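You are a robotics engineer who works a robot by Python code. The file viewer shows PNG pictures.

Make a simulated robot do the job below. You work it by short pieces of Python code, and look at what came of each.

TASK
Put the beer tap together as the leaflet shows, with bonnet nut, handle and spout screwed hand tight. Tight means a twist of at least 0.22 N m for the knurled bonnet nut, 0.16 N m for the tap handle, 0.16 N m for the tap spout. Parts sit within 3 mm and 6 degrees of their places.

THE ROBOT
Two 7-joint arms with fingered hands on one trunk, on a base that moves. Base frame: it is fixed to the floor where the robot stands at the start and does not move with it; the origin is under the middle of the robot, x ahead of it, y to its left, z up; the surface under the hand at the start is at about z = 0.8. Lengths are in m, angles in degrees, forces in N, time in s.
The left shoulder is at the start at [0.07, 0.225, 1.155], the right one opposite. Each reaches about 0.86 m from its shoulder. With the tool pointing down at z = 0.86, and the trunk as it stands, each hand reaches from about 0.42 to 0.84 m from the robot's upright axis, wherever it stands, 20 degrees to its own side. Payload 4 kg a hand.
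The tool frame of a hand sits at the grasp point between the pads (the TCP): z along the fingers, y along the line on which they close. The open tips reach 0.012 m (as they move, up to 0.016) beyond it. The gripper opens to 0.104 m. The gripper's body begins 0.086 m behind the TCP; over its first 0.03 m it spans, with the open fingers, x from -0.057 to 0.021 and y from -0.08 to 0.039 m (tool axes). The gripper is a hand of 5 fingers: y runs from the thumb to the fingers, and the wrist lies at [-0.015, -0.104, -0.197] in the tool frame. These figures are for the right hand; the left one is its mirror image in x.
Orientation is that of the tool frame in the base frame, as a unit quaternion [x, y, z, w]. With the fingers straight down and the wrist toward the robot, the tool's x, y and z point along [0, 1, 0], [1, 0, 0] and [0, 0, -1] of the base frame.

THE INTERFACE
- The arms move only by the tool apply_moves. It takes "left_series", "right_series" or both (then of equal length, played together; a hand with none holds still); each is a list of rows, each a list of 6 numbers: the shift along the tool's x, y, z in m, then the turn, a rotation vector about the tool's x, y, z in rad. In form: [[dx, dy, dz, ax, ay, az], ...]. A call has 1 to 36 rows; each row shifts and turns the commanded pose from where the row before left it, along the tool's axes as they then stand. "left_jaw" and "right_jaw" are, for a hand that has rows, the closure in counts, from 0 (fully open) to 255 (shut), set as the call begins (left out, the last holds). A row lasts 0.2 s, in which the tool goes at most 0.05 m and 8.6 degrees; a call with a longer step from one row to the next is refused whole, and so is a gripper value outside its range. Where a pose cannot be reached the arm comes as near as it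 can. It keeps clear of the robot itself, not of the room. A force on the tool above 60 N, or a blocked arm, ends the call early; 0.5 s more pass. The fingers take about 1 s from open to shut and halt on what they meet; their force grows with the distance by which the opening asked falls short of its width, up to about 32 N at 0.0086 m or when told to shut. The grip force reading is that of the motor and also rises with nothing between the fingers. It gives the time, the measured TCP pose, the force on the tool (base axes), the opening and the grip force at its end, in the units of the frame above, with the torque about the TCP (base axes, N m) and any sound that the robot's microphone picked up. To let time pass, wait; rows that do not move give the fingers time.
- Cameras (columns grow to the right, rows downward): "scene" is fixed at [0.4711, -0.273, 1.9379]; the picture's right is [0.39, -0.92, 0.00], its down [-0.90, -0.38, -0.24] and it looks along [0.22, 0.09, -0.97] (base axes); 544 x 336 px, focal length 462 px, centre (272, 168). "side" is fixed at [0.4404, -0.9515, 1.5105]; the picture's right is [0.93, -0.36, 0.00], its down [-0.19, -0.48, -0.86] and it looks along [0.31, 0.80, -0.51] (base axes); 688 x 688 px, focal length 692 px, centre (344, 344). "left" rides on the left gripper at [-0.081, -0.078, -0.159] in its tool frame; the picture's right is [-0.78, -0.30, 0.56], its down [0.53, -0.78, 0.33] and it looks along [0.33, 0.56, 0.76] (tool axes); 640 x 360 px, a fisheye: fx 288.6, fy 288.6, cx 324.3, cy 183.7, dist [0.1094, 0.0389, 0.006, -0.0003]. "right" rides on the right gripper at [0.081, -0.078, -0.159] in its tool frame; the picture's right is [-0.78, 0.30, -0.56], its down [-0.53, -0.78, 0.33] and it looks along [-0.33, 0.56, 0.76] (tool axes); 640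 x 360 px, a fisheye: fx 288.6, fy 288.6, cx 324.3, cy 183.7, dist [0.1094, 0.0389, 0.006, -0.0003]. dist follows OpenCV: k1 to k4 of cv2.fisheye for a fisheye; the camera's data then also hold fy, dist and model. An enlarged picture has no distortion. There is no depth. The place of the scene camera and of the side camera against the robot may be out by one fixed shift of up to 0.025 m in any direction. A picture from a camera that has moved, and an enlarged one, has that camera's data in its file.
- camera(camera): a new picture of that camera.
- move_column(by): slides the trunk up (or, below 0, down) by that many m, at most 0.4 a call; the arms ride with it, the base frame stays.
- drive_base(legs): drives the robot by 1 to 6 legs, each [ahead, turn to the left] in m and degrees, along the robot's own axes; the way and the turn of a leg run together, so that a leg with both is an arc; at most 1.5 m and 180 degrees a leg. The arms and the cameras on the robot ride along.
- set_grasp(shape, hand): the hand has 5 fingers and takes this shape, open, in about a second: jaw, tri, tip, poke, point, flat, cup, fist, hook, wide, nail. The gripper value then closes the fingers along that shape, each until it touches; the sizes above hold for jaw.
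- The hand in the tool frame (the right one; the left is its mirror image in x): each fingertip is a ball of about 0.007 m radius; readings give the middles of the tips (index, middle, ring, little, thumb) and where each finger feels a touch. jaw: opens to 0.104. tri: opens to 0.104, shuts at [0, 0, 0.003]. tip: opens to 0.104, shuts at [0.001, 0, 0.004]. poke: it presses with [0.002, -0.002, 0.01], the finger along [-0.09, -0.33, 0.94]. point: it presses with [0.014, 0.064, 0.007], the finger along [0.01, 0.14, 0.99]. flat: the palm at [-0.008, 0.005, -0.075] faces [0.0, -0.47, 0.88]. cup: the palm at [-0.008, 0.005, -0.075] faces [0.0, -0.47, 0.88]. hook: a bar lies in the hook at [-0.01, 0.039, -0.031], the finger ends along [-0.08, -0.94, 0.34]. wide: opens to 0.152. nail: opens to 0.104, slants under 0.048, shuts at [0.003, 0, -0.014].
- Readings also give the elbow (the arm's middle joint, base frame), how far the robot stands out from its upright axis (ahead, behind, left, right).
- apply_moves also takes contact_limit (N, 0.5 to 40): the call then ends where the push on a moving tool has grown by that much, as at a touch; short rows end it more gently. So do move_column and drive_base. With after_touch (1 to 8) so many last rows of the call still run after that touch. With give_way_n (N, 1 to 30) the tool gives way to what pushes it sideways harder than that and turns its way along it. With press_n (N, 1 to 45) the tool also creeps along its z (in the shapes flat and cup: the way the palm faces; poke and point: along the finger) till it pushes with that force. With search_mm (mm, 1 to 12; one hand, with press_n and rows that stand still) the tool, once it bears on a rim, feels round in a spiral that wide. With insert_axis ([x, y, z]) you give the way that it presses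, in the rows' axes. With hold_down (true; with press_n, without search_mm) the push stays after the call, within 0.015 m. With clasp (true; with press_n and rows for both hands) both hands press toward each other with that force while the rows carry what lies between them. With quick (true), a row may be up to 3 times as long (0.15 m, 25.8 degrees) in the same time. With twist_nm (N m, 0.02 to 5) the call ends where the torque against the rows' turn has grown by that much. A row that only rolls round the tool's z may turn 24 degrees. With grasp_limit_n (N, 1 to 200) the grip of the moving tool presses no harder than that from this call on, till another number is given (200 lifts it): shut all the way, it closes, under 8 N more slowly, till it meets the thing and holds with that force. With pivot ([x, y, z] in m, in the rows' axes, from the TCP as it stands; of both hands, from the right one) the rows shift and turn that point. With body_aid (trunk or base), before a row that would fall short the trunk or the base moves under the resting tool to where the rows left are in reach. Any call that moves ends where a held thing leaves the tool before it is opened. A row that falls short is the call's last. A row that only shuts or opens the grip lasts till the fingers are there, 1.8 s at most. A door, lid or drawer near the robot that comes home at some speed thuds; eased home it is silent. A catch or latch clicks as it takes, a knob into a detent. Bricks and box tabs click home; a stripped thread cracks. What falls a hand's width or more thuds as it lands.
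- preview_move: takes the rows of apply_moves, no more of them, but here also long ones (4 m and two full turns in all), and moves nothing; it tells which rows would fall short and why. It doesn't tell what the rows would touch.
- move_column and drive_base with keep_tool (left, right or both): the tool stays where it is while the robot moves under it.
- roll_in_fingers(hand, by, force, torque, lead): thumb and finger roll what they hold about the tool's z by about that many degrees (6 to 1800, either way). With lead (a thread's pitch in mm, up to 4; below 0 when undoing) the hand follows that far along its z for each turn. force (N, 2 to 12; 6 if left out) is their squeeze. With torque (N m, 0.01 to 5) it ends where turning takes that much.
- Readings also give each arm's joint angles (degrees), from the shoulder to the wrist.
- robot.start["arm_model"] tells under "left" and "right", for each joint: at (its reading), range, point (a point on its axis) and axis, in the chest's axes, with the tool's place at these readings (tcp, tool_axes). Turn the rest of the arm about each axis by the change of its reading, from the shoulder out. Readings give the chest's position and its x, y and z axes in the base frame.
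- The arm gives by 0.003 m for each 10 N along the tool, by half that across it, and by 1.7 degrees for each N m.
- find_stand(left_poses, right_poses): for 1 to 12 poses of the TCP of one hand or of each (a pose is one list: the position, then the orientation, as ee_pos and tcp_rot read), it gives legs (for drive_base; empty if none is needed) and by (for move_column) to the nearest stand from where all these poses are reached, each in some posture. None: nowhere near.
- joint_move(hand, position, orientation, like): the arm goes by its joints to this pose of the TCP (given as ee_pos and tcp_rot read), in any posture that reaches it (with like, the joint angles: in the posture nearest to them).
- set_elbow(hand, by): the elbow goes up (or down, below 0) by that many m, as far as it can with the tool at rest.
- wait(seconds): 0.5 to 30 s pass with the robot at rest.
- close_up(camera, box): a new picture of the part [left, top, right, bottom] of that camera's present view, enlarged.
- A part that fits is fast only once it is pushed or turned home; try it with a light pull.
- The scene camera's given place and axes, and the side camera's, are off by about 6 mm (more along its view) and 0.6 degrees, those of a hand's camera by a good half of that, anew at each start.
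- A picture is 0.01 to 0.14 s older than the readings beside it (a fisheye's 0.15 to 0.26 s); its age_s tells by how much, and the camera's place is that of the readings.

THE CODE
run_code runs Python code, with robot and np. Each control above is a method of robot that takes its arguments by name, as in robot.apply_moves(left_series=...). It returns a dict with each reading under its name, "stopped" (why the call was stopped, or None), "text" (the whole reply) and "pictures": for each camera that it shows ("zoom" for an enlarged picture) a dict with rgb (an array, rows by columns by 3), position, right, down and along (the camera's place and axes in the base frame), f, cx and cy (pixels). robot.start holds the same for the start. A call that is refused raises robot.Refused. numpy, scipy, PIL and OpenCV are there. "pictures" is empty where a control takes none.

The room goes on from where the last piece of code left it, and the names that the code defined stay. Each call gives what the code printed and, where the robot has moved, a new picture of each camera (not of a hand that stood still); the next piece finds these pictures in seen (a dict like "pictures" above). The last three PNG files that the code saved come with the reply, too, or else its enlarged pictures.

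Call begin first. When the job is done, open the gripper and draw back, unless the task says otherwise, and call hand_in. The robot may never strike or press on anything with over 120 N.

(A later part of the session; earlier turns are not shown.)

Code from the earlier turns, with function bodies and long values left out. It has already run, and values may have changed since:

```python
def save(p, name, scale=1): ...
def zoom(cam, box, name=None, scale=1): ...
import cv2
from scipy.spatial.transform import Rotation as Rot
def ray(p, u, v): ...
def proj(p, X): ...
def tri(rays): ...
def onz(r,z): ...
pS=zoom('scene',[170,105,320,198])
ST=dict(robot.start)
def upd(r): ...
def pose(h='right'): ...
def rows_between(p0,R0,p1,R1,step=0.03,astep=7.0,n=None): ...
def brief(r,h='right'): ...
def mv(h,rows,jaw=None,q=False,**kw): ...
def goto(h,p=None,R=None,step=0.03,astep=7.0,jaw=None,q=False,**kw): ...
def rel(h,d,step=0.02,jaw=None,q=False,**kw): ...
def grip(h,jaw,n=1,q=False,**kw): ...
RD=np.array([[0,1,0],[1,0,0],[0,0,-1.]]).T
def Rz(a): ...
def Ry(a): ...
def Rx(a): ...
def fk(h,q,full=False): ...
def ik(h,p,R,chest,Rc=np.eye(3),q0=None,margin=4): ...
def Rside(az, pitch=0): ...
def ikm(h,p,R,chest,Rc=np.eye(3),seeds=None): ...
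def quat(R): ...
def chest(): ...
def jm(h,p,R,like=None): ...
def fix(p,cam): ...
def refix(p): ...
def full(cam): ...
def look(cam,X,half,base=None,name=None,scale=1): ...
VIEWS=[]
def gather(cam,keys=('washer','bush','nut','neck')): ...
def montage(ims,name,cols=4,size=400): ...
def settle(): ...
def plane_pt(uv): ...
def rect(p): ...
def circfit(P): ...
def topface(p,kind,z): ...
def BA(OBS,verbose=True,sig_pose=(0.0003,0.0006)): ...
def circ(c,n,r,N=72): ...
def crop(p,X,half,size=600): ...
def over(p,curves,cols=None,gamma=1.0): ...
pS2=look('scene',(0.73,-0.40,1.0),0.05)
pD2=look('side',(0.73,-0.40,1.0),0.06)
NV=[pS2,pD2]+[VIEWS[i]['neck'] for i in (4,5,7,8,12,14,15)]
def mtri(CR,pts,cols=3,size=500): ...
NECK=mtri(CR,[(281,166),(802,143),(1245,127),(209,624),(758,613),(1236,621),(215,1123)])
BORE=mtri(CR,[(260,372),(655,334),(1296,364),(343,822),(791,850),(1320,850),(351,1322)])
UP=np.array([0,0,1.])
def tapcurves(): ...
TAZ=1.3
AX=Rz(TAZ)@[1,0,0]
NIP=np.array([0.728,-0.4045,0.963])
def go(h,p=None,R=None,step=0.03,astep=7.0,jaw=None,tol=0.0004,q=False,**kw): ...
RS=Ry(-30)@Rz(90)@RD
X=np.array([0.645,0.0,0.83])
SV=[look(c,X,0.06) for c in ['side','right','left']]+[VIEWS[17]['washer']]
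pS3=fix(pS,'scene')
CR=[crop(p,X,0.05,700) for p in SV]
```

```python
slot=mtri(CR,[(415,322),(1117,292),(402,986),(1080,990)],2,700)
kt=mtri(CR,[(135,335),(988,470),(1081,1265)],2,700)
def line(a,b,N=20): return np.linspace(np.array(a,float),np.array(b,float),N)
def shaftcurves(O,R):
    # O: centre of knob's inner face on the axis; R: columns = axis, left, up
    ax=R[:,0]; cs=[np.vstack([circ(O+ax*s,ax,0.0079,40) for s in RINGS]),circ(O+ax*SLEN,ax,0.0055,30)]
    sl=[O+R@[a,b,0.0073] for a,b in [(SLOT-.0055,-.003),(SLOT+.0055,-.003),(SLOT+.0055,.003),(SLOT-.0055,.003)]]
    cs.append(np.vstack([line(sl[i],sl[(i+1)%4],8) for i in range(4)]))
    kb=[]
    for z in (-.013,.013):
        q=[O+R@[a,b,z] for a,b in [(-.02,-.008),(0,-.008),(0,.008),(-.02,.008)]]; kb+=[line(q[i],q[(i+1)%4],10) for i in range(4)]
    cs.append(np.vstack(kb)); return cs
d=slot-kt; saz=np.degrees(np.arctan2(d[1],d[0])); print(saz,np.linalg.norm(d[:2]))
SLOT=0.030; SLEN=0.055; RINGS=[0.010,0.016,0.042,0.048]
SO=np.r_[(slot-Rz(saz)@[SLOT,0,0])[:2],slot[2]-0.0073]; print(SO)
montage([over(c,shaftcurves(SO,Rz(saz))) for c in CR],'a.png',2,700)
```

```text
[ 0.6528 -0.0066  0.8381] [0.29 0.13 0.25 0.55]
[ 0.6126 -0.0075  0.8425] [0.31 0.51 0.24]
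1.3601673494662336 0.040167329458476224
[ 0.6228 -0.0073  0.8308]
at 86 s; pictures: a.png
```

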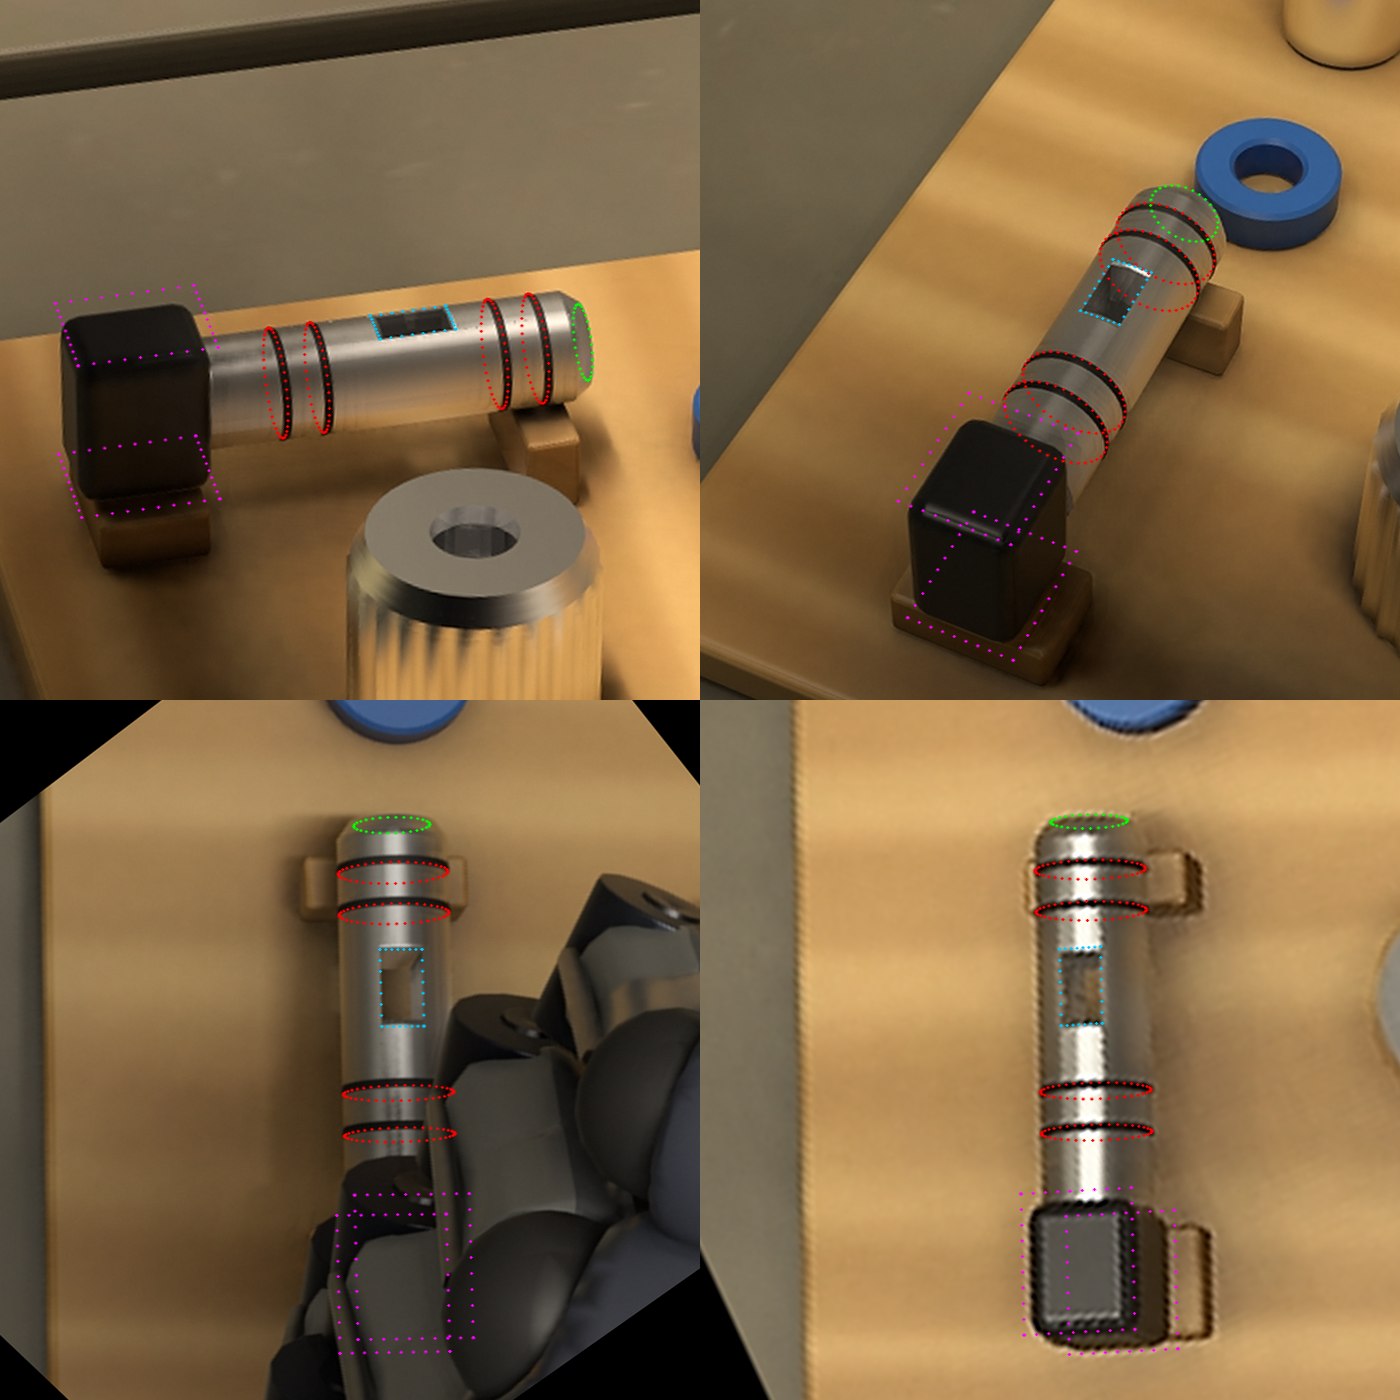

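```python
RS=Rz(1.3)@Ry(-30)@Rz(90)@RD
KC=SO+Rz(saz)@[-0.0105,0,0.001]
PIN=np.array([0.0005,-0.0007,0.0035])
PG=KC-RS@PIN
go('right',PG+[0,0,0.04],RS,jaw=170)
go('right',PG,RS,step=0.008,contact_limit=5)
def tips(h='right'):
    p,R=pose(h); return p+np.array(ST[h+'_fingertips'])@R.T
print(tips()[[0,4]],KC)
def views(X,half,cams=('side','right','left','scene'),size=600):
    out=[]
    for c in cams:
        p=look(c,X,half*1.25)
        if p is not None: out.append(crop(p,X,half,size))
    return out
CR=views(KC+[0.01,0,0.005],0.05); montage([over(c,[tips()[[0,4]]]) for c in CR],'a.png',2,600)
```

```text
t=90.0 right p=[ 0.6102 -0.0071  0.8739] F=[-0.6, 0.4, 0.3] M=[0.03, -0.03, 0.02] w=0.0348 gf=0.0 stop=None left_mean force: [0.02, -0.16, 0.09] | right_mean force: [0.51, -0.01, 0.01]
   err [-0.7 -0.2 -1.1] q [88.2, 11.1, -118.1, 101.5, 30.3, -33.1, 29.6]
t=94.5 right p=[ 0.6118 -0.0059  0.8356] F=[0.8, 0.6, 0.5] M=[0.02, -0.02, 0.02] w=0.0348 gf=0.1 stop=None left_mean force: [0.3, -0.25, -0.17] | right_mean force: [0.18, -0.29, -0.23]
   err [0.9 1.  0.6] q [82.5, 10.1, -118.4, 97.1, 26.0, -32.5, 29.1]
[[ 0.6129  0.0184  0.8319]
 [ 0.6145 -0.0303  0.8325]] [ 0.6123 -0.0075  0.8318]
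at 94 s; pictures: scene, right, side, a.png
```

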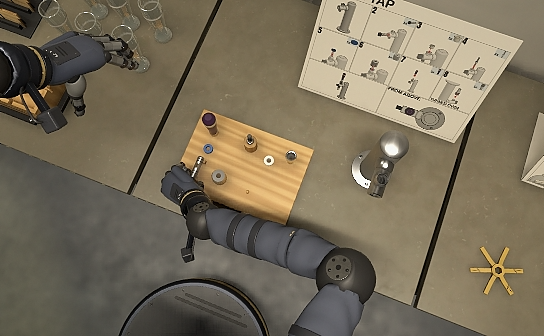

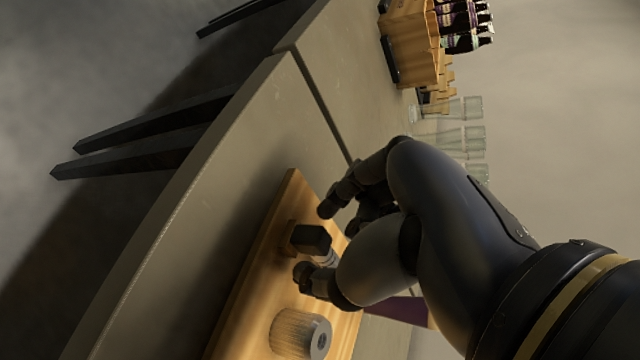

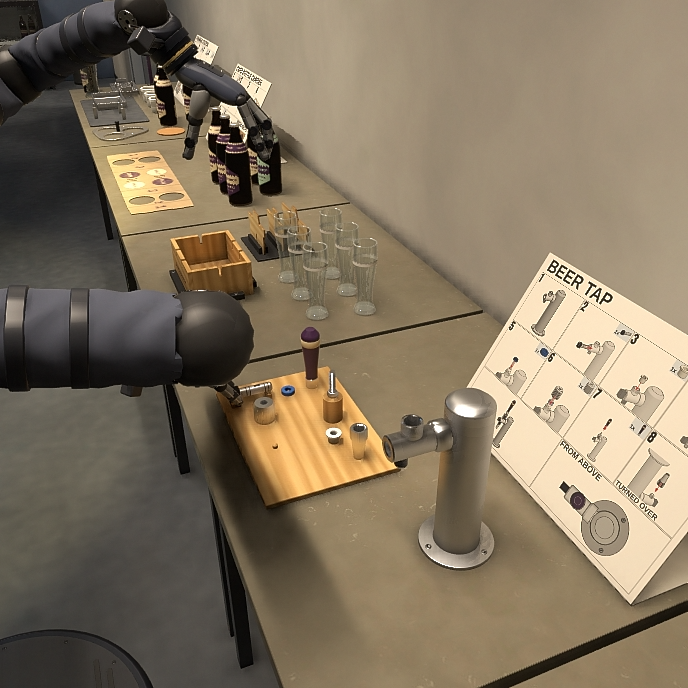

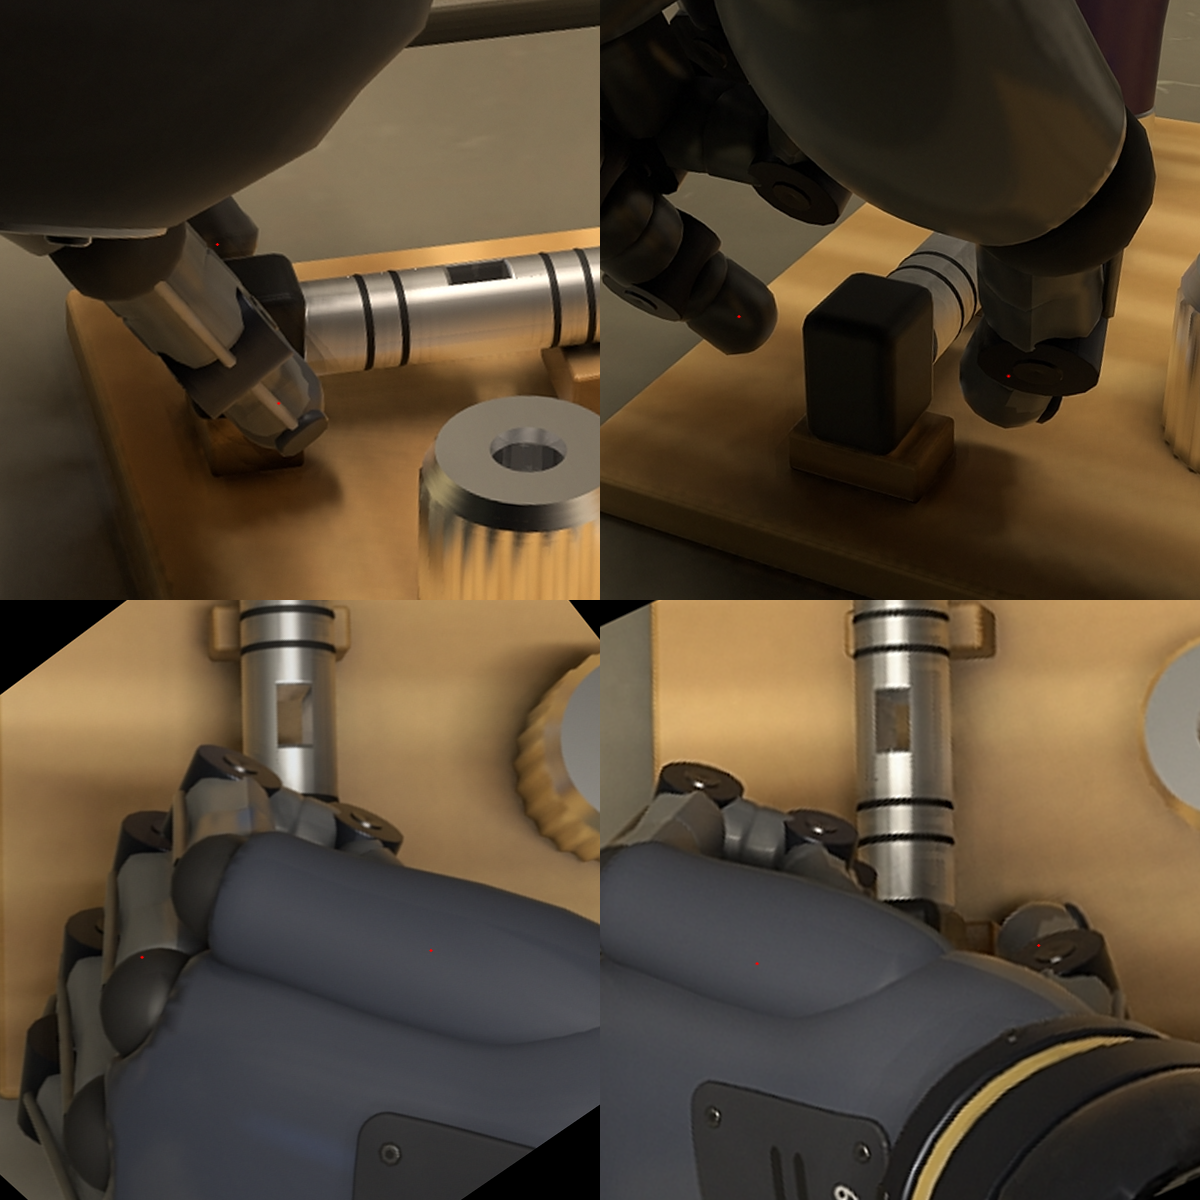

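```python
rel('right',[-0.0012,-0.001,-0.0003]); settle()
r=grip('right',255,n=3,grasp_limit_n=22); print(ST['right_fingertips'])
print(tips()[[0,4]])
pg,Rg=pose()
rel('right',[0,0,0.03],step=0.005); settle()
p1,R1=pose()
# shaft in tool frame, if it has not slipped
sO=Rg.T@(SO-pg); sR=Rg.T@Rz(saz)
def shaftnow():
    p,R=pose(); return p+R@sO,R@sR
O,Rs=shaftnow()
CR=views(O+[0.02,0,0],0.05); montage([over(c,shaftcurves(O,Rs)) for c in CR],'a.png',2,600)
```

```text
t=95.0 right p=[ 0.61  -0.007  0.837] F=[-0.2, 0.0, 0.9] M=[-0.02, -0.04, 0.02] w=0.0348 gf=0.0 stop=None right joints allow a turn about the tool's z of: [120.0, -20.0]
t=97.4 right p=[ 0.6099 -0.0067  0.8373] F=[0.2, 0.4, 1.5] M=[0.02, 0.0, 0.0] w=0.0112 gf=22.0 stop=None left_mean force: [0.06, -0.03, -0.07] | right_mean force: [-0.15, -0.22, 0.01] | right_touch: [[0.002, 0.0092, 0.0042], -, -, -, [0.0016, -0.0064, 0.0012]] | right joints allow a turn about the tool's z of: [120.0, -20.0]
[[0.0018, 0.0114, 0.0041], [-0.0084, -0.0046, -0.0526], [-0.0242, -0.0076, -0.0604], [-0.0362, -0.0082, -0.0662], [0.0002, -0.0119, 0.0018]]
[[ 0.6101  0.0047  0.8328]
 [ 0.6109 -0.0186  0.8357]]
t=99.2 right p=[ 0.6115 -0.0084  0.8661] F=[0.2, -0.9, -0.8] M=[-0.01, 0.02, 0.02] w=0.0108 gf=22.0 stop=None right_touch: [[0.0011, 0.0087, 0.0043], -, -, -, [-0.0001, -0.0076, 0.003]] | right joints allow a turn about the tool's z of: [130.0, -20.0]
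at 100 s; pictures: scene, right, side, a.png
```

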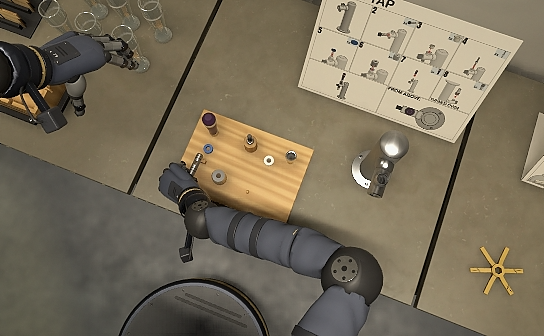

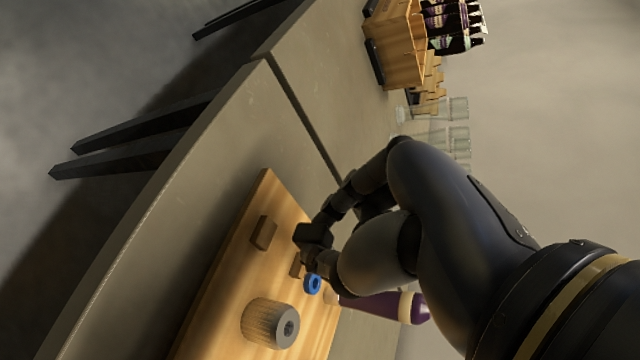

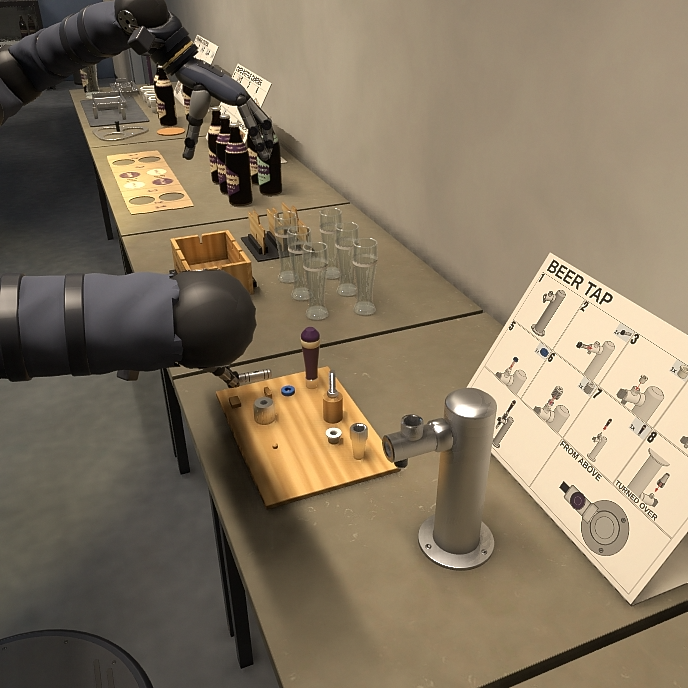

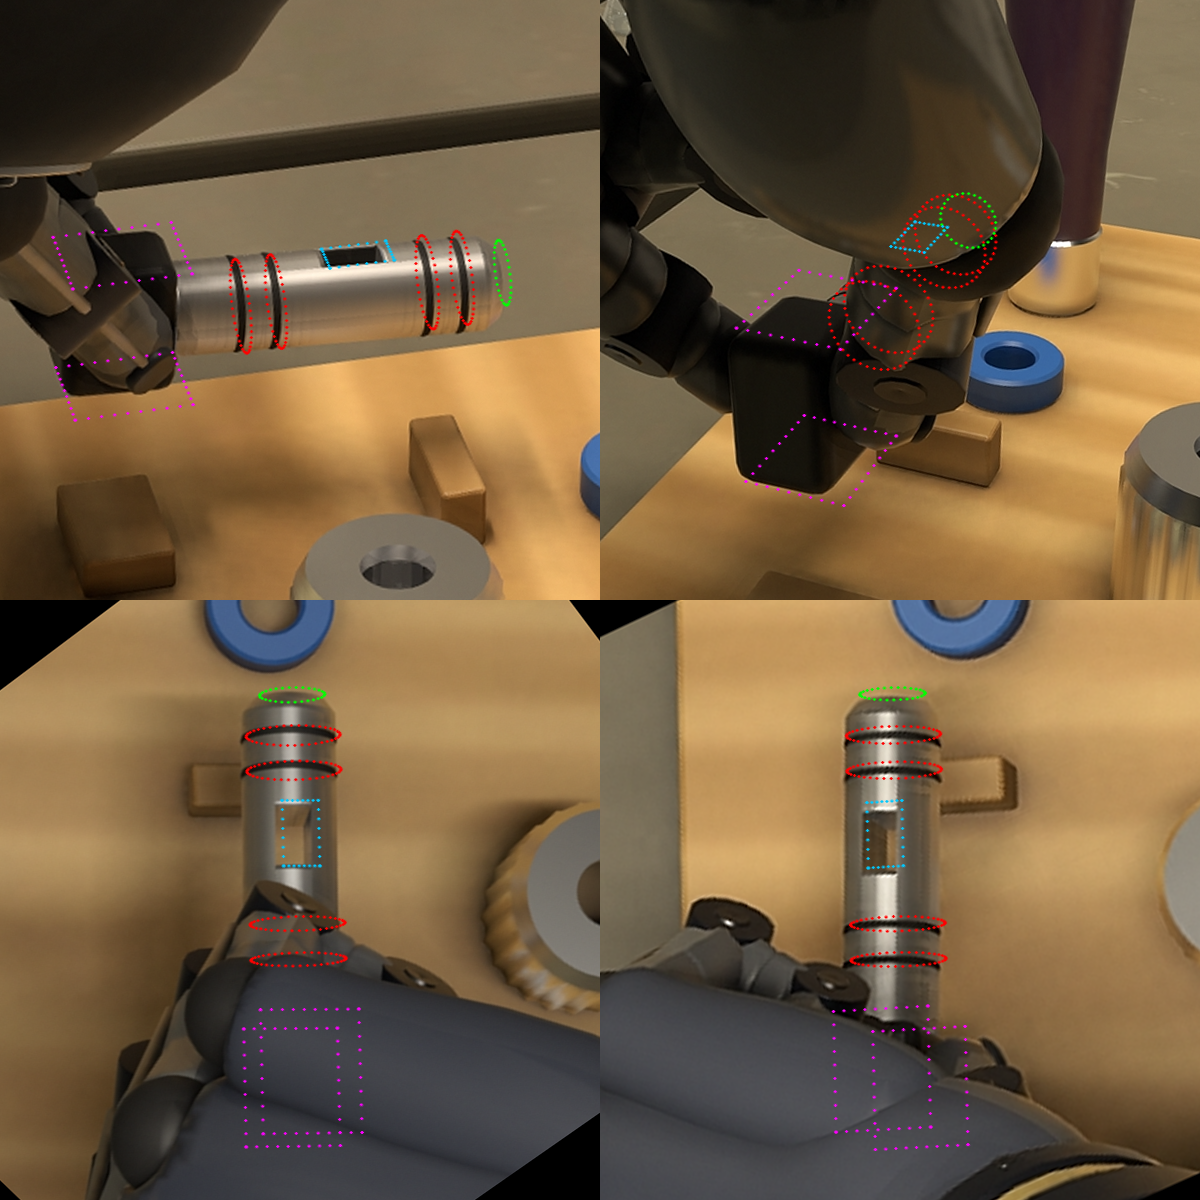

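```python
def place_tool(O,Rs,lO,lR):
    R=Rs@lR.T; return O-R@lO,R
rel('right',[-0.01,-0.03,0.10],step=0.02)
pt,Rt=place_tool(BORE-AX*(SLEN+0.014),Rz(TAZ),sO,sR); print(pt)
go('right',pt+[-0.005,0.12,0.0],Rt,step=0.025)
go('right',pt,Rt,step=0.02)
O,Rs=shaftnow()
CR=views(BORE-AX*0.025,0.055,cams=('side','right','scene')); montage([over(c,shaftcurves(O,Rs)+tapcurves()[2:4]) for c in CR],'a.png',2,600)
```

```text
t=101.4 right p=[ 0.6016 -0.0382  0.9661] F=[0.0, 0.1, -0.9] M=[0.04, 0.05, 0.01] w=0.0108 gf=21.6 stop=None right_touch: [[0.0011, 0.0092, 0.0036], -, -, -, [0.0001, -0.0073, 0.0017]] | right joints allow a turn about the tool's z of: [100.0, -10.0]
[ 0.6283 -0.4058  0.9969]
t=106.8 right p=[ 0.6237 -0.2862  0.9965] F=[0.0, 1.0, -0.2] M=[-0.01, 0.03, 0.0] w=0.0105 gf=22.0 stop=None left_mean force: [-0.02, -0.23, -0.09] | right_mean force: [0.09, -0.54, -0.75] | right_touch: [[0.0009, 0.0082, 0.0041], -, -, -, [0.0003, -0.0079, 0.0029]]
   err [ 0.4 -0.4 -0.4] q [124.8, 56.2, -140.7, 121.9, 97.1, -16.9, -45.5]
t=111.1 right p=[ 0.6282 -0.4055  0.9968] F=[-0.1, 0.0, -0.4] M=[0.0, 0.04, 0.01] w=0.0105 gf=22.0 stop=None left_mean force: [-0.16, -0.1, -0.28] | right_mean force: [-0.04, 0.18, -0.53] | right_touch: [[0.0005, 0.0079, 0.0047], -, -, -, [0.0013, -0.008, 0.003]]
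   err [-0.1  0.3 -0.1] q [108.7, 79.4, -118.8, 113.6, 116.3, -38.0, -82.5]
at 111 s; pictures: scene, right, side, a.png
```

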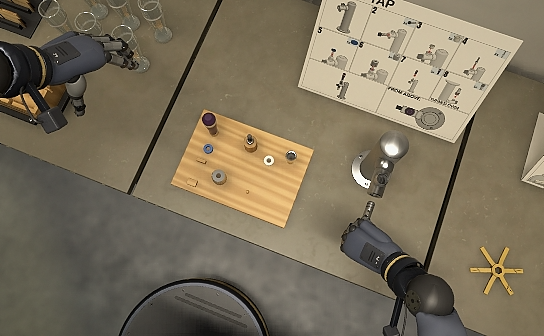

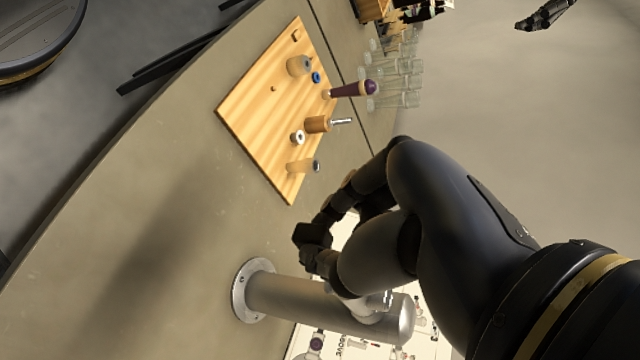

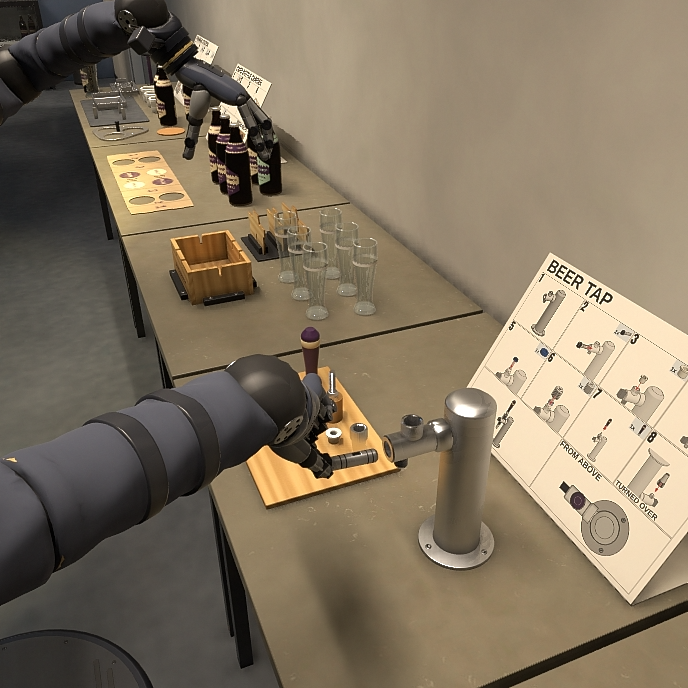

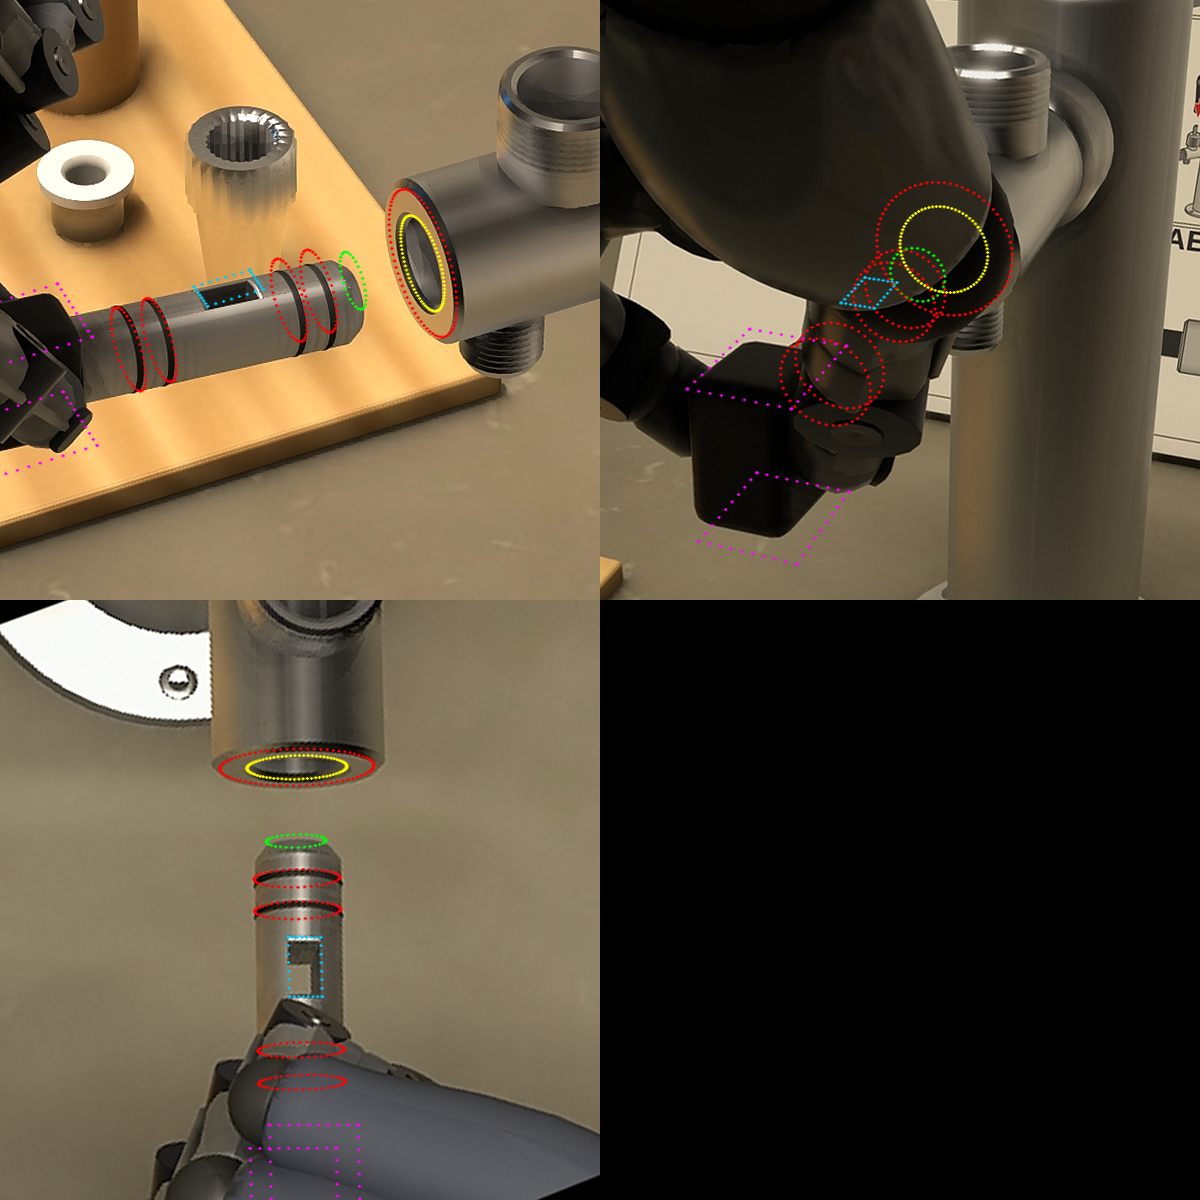

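```python
from scipy.ndimage import map_coordinates, gaussian_filter
from scipy.optimize import minimize
def fit_shaft(CRs,O,Rs,rings=None):
    G=[]
    for c in CRs:
        g=np.asarray(c['rgb']).astype(float).mean(2); G.append(np.log(g+15))
    def mk(x): 
        R=Rs@Rot.from_euler('zy',x[3:5],degrees=True).as_matrix(); c=O+Rs@[0.03,0,0]+x[:3]*0.001
        return c-R@[0.03,0,0],R
    def cost(x,GS):
        o,R=mk(x);t=0
        for k,(c,g) in enumerate(zip(CRs,GS)):
            v=c['position']-o; v=v-(v@R[:,0])*R[:,0]; v/=np.linalg.norm(v); w=np.cross(R[:,0],v)
            a=np.radians(np.linspace(-85,85,35))
            for s in (rings[k] if rings else RINGS):
                P=o+R[:,0]*s+0.0079*(np.outer(np.cos(a),v)+np.outer(np.sin(a),w)); uv=proj(c,P)-.5
                t+=map_coordinates(g,[uv[:,1],uv[:,0]],order=1,mode='nearest').mean()
        return t
    best=None
    for x0 in [np.zeros(5),np.array([0,0,-1.5,0,3.]),np.array([0,0,-3,0,5.]),np.array([0,0,1.5,0,-3.])]:
        x=x0
        for sg in (4,2,1.2):
            GS=[gaussian_filter(g,sg)-gaussian_filter(g,sg*3+2) for g in G]
            s=minimize(cost,x,args=(GS,),method='Nelder-Mead',options={'initial_simplex':np.vstack([x,x+np.eye(5)*0.6]),'xatol':.02,'fatol':1e-4});x=s.x
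        if best is None or s.fun<best[0]: best=(s.fun,x)
    print('fit',best); return mk(best[1])
O2,R2=fit_shaft([CR[0],CR[2]],O,Rs,[RINGS,RINGS[2:]])
montage([over(c,shaftcurves(O2,R2)+tapcurves()[2:4]) for c in (CR[0],CR[2])],'a.png',2,600)
print(O2+R2[:,0]*SLEN-BORE,R2[:,0])
```

```text
fit (np.float64(-3.8320822230249565), array([-0.5735, -0.1275, -1.6416, -1.9068,  4.0864]))
[-0.0146 -0.0008 -0.0031] [ 0.9979 -0.0076 -0.065 ]
at 111 s; pictures: a.png
```

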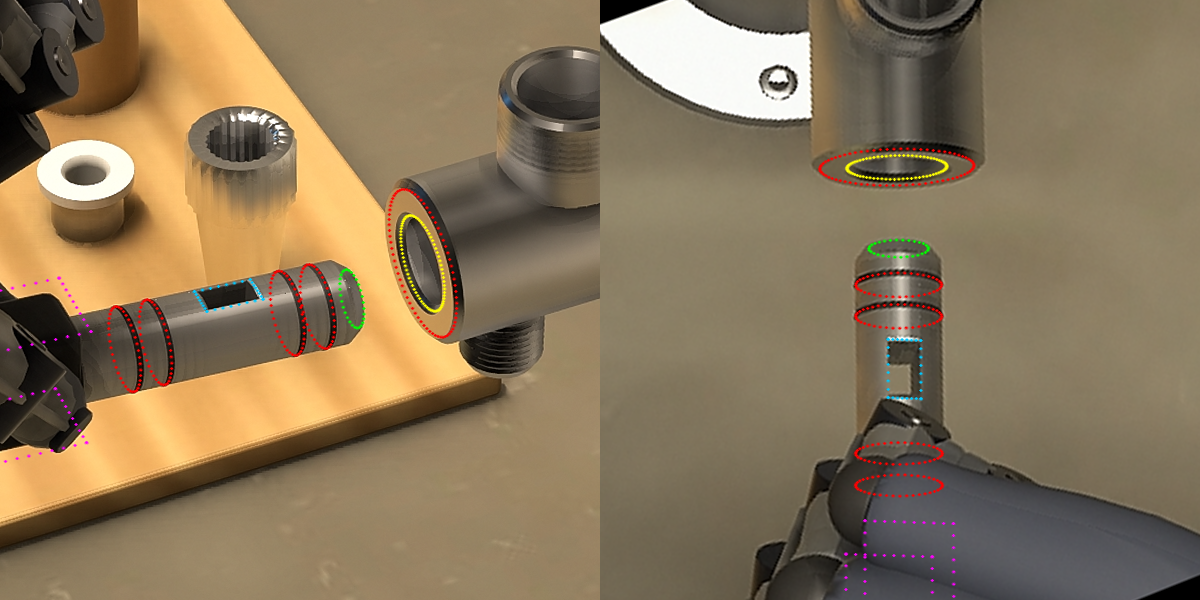

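```python
BORE=np.array([0.7098,-0.4050,0.9903])
def setheld(O,Rs):
    global sO,sR
    p,R=pose(); sO=R.T@(O-p); sR=R.T@Rs
setheld(O2,R2)
pt,Rt=place_tool(BORE-AX*(SLEN+0.005),Rz(TAZ)@Ry(-0.5),sO,sR)
go('right',pt,Rt,step=0.005,tol=0.0007)
O,Rs=shaftnow(); CR=views(BORE-AX*0.025,0.055,cams=('side','scene'))
O2,R2=fit_shaft(CR,O,Rs,[RINGS,RINGS[2:]]); setheld(O2,R2)
e=Rz(TAZ).T@(O2+R2[:,0]*SLEN-BORE); print('tip err',e*1000,Rz(TAZ).T@R2[:,0])
ims=[over(c,shaftcurves(O2,R2)+tapcurves()[2:4]) for c in CR]
if np.hypot(e[1],e[2])<0.002:
    p,R=pose(); goto('right',p+Rz(TAZ)@[0.003,-e[1],-e[2]],R,step=0.002)
    r=rel('right',AX*0.016,step=0.002,contact_limit=6); r=settle(); brief(r)
    O,Rs=shaftnow(); CR=views(BORE-AX*0.025,0.055,cams=('side','scene')); ims+=[over(c,shaftcurves(O,Rs)) for c in CR]
montage(ims,'a.png',2,600)
```

```text
t=114.5 right p=[ 0.6361 -0.406   0.9965] F=[-0.3, 0.0, -1.6] M=[0.0, 0.04, 0.0] w=0.0105 gf=22.7 stop=None left_mean force: [0.29, 0.09, -0.04] | right_mean force: [-0.28, -0.25, -0.63] | right_touch: [[0.0013, 0.0084, 0.0051], -, -, -, [0.0014, -0.008, 0.0027]]
   err [-0.9  1.1  1.2] q [106.9, 80.0, -118.0, 113.6, 117.3, -35.0, -88.4]
fit (np.float64(-3.8568322145319787), array([-0.3924,  0.1531,  0.1529,  0.2244,  0.4477]))
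tip err [-6.2911  1.4764  1.8274] [1.     0.0059 0.0043]
at 114 s; pictures: scene, right, side, a.png
```

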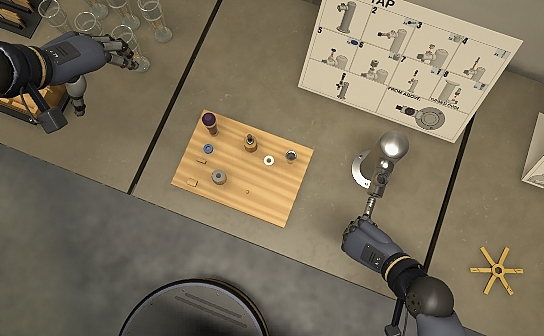

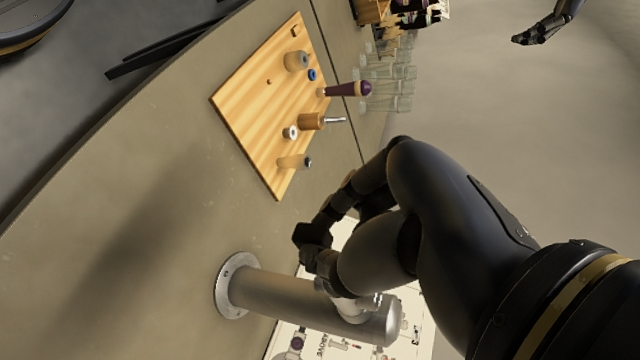

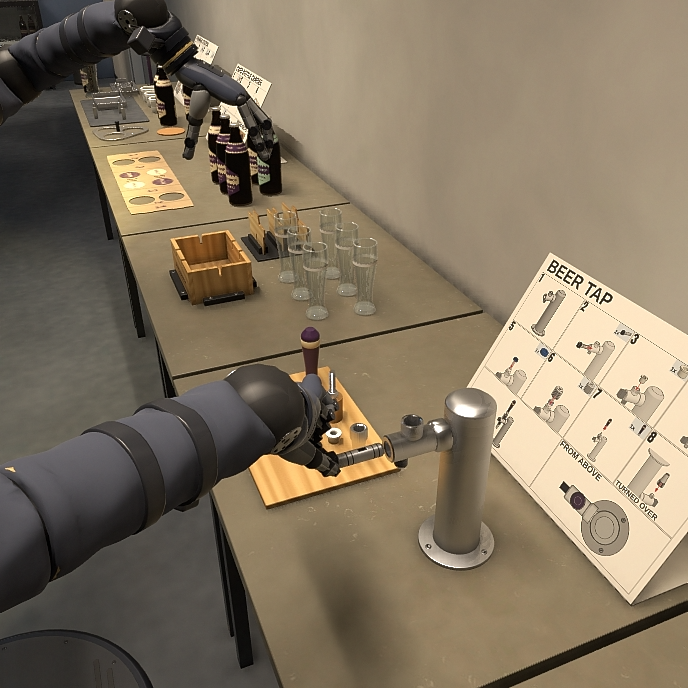

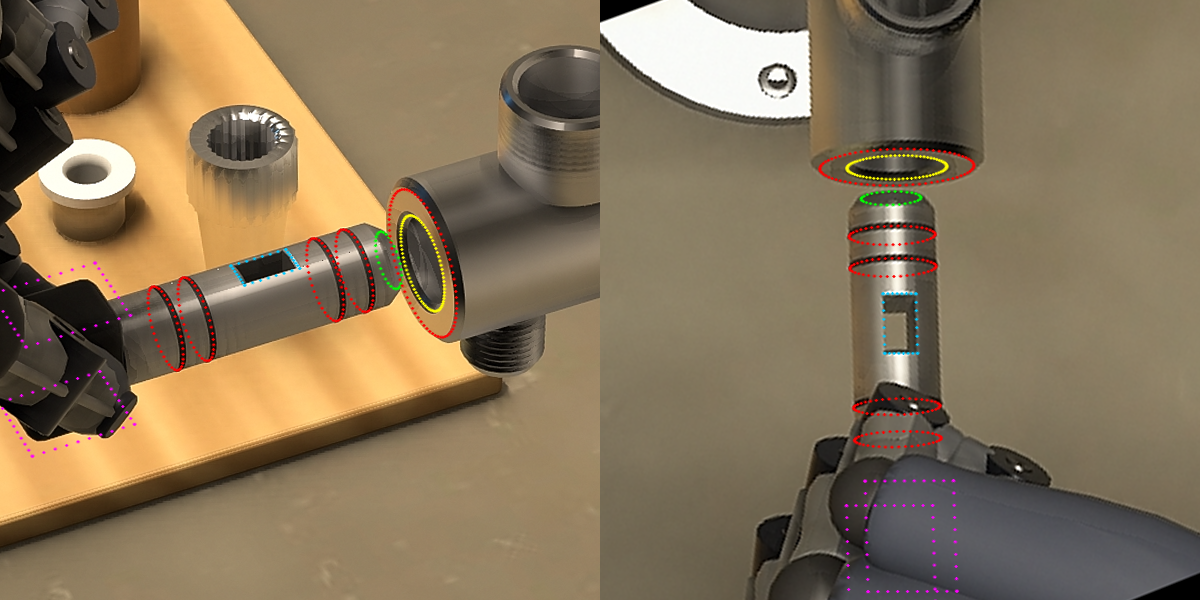

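```python
def tiperr():
    O,Rs=shaftnow(); return Rz(TAZ).T@(O+Rs[:,0]*SLEN-BORE)
for it in range(4):
    e=tiperr(); print('e',e*1000)
    if np.hypot(e[1],e[2])<0.0006: break
    d=Rz(TAZ)@np.array([0.001,-e[1]*0.7,-e[2]*0.7]); p0=pose()[0]
    rel('right',d,q=True); p1=pose()[0]; settle(); print('asked',d*1000,'got',(p1-p0)*1000,(pose()[0]-p0)*1000)
e=tiperr(); print(e*1000)
if np.hypot(e[1],e[2])<0.0012:
    r=rel('right',AX*0.018,step=0.002,contact_limit=6); r=settle(); brief(r); print(tiperr()*1000)
O,Rs=shaftnow(); CR=views(BORE-AX*0.025,0.055,cams=('side','scene')); montage([over(c,shaftcurves(O,Rs)) for c in CR],'a.png',2,600)
```

```text
e [-6.2911  1.4764  1.8274]
asked [ 1.0232 -1.0105 -1.2792] got [ 1.1 -1.6 -1. ] [ 1.1 -1.6 -1. ]
e [-5.2276 -0.1482  0.8274]
asked [ 0.9974  0.1264 -0.5792] got [2.4 0.7 1. ] [2.4 0.6 1. ]
e [-2.8209  0.1954  1.6999]
asked [ 1.0028 -0.114  -1.19  ] got [-1.2 -1.2 -2.4] [-1.1 -1.2 -2.4]
e [-3.9479 -0.9794 -0.7001]
asked [0.9842 0.7081 0.49  ] got [0. 0. 0.] [0. 0. 0.]
[-3.9396 -0.7251 -0.5313]
t=120.7 right p=[ 0.6579 -0.4074  0.9944] F=[0.3, -0.8, -0.3] M=[0.01, 0.01, -0.02] w=0.0104 gf=21.8 stop=None right_touch: [[0.0007, 0.0078, 0.0041], -, -, -, [0.0002, -0.0081, 0.0032]] | right joints allow a turn about the tool's z of: [30.0, -180.0]
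t=121.2 right p=[ 0.6578 -0.4074  0.9943] F=[-0.3, -0.8, -1.3] M=[0.02, 0.01, 0.02] w=0.0104 gf=22.3 stop=None left_mean force: [0.24, 0.2, 0.31] | right_mean force: [0.01, 0.01, -0.55] | right_touch: [[0.0013, 0.0076, 0.0034], -, -, -, [0.0008, -0.0085, 0.0031]]
[15.3716 -0.4156 -0.3726]
at 121 s; pictures: scene, right, side, a.png
```

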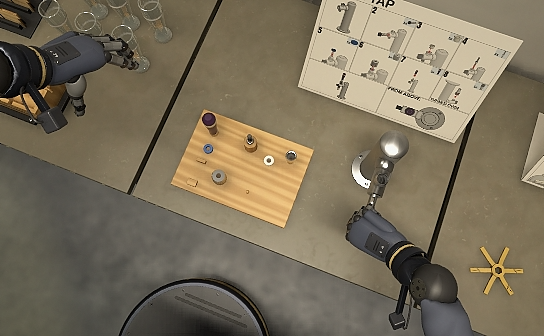

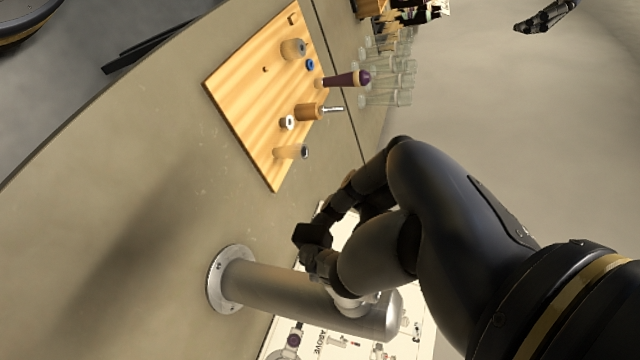

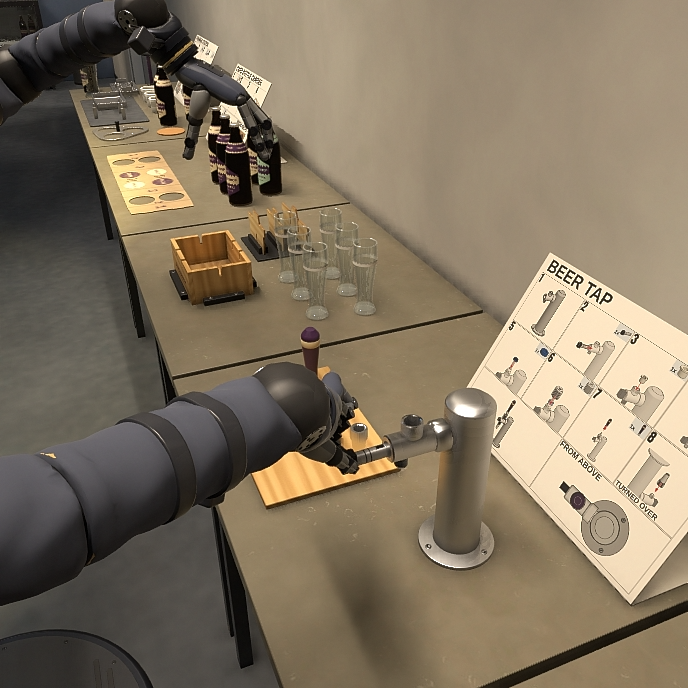

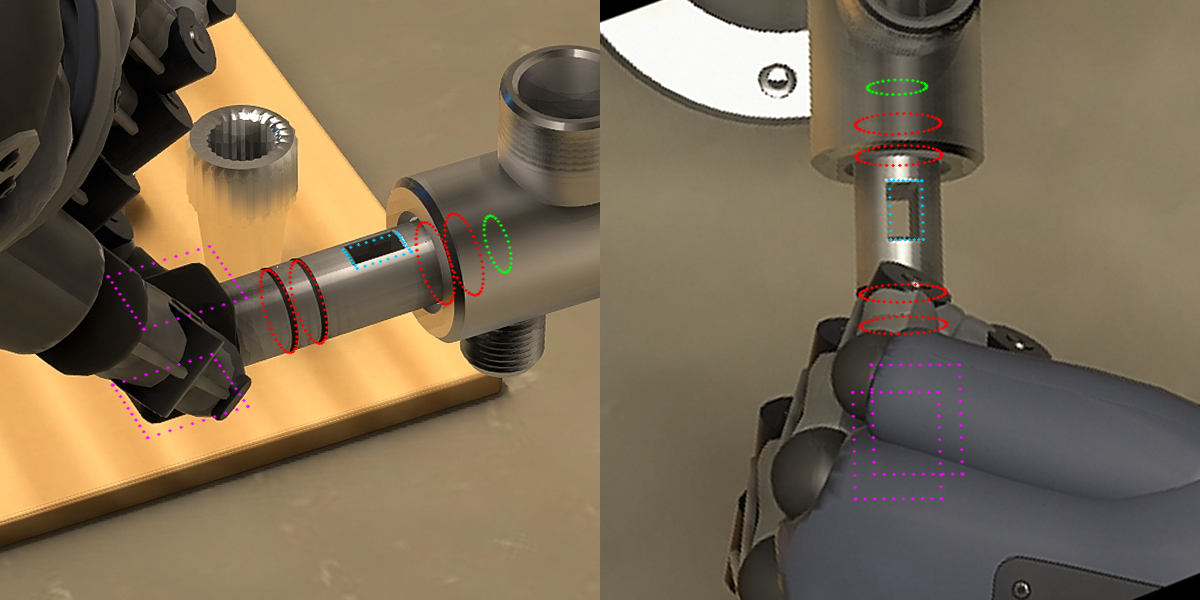

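```python
r=rel('right',AX*0.030+Rz(TAZ)@[0,0.0004,0.0004],step=0.003,contact_limit=8); print(tiperr()*1000)
if not r['stopped']:
    r=rel('right',AX*0.013,step=0.0015,contact_limit=8); print(tiperr()*1000)
r=settle(); brief(r)
O,Rs=shaftnow(); CR=views(BORE+AX*0.01,0.04,cams=('side','scene')); montage([c for c in CR]+[over(c,shaftcurves(O,Rs)) for c in CR],'a.png',2,600)
```

```text
t=123.9 right p=[ 0.6885 -0.4057  0.9967] F=[0.3, -0.4, 0.0] M=[0.02, 0.05, 0.01] w=0.0104 gf=22.3 stop=None right_touch: [[0.0012, 0.008, 0.004], -, -, -, [0.0003, -0.0089, 0.0024]] | right joints allow a turn about the tool's z of: [30.0, -180.0]
[46.0947  0.5115  1.8998]
t=125.9 right p=[ 0.699  -0.4055  0.9954] F=[-3.6, -0.1, 0.0] M=[-0.01, 0.0, -0.02] w=0.0106 gf=22.8 stop=None right_touch: [[0.0011, 0.008, 0.0042], -, -, -, [0.0009, -0.0078, 0.003]] | right joints allow a turn about the tool's z of: [30.0, -170.0]
[56.5869  0.5513  0.4702]
t=126.4 right p=[ 0.699  -0.4055  0.9954] F=[-4.2, 0.7, 0.2] M=[0.04, 0.03, 0.0] w=0.0106 gf=22.2 stop=None left_mean force: [0.29, 0.26, -0.23] | right_mean force: [-3.77, 0.71, 0.41] | right_touch: [[0.0019, 0.0081, 0.0038], -, -, -, [0.0016, -0.0082, 0.0031]]
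at 126 s; pictures: scene, right, side, a.png
```

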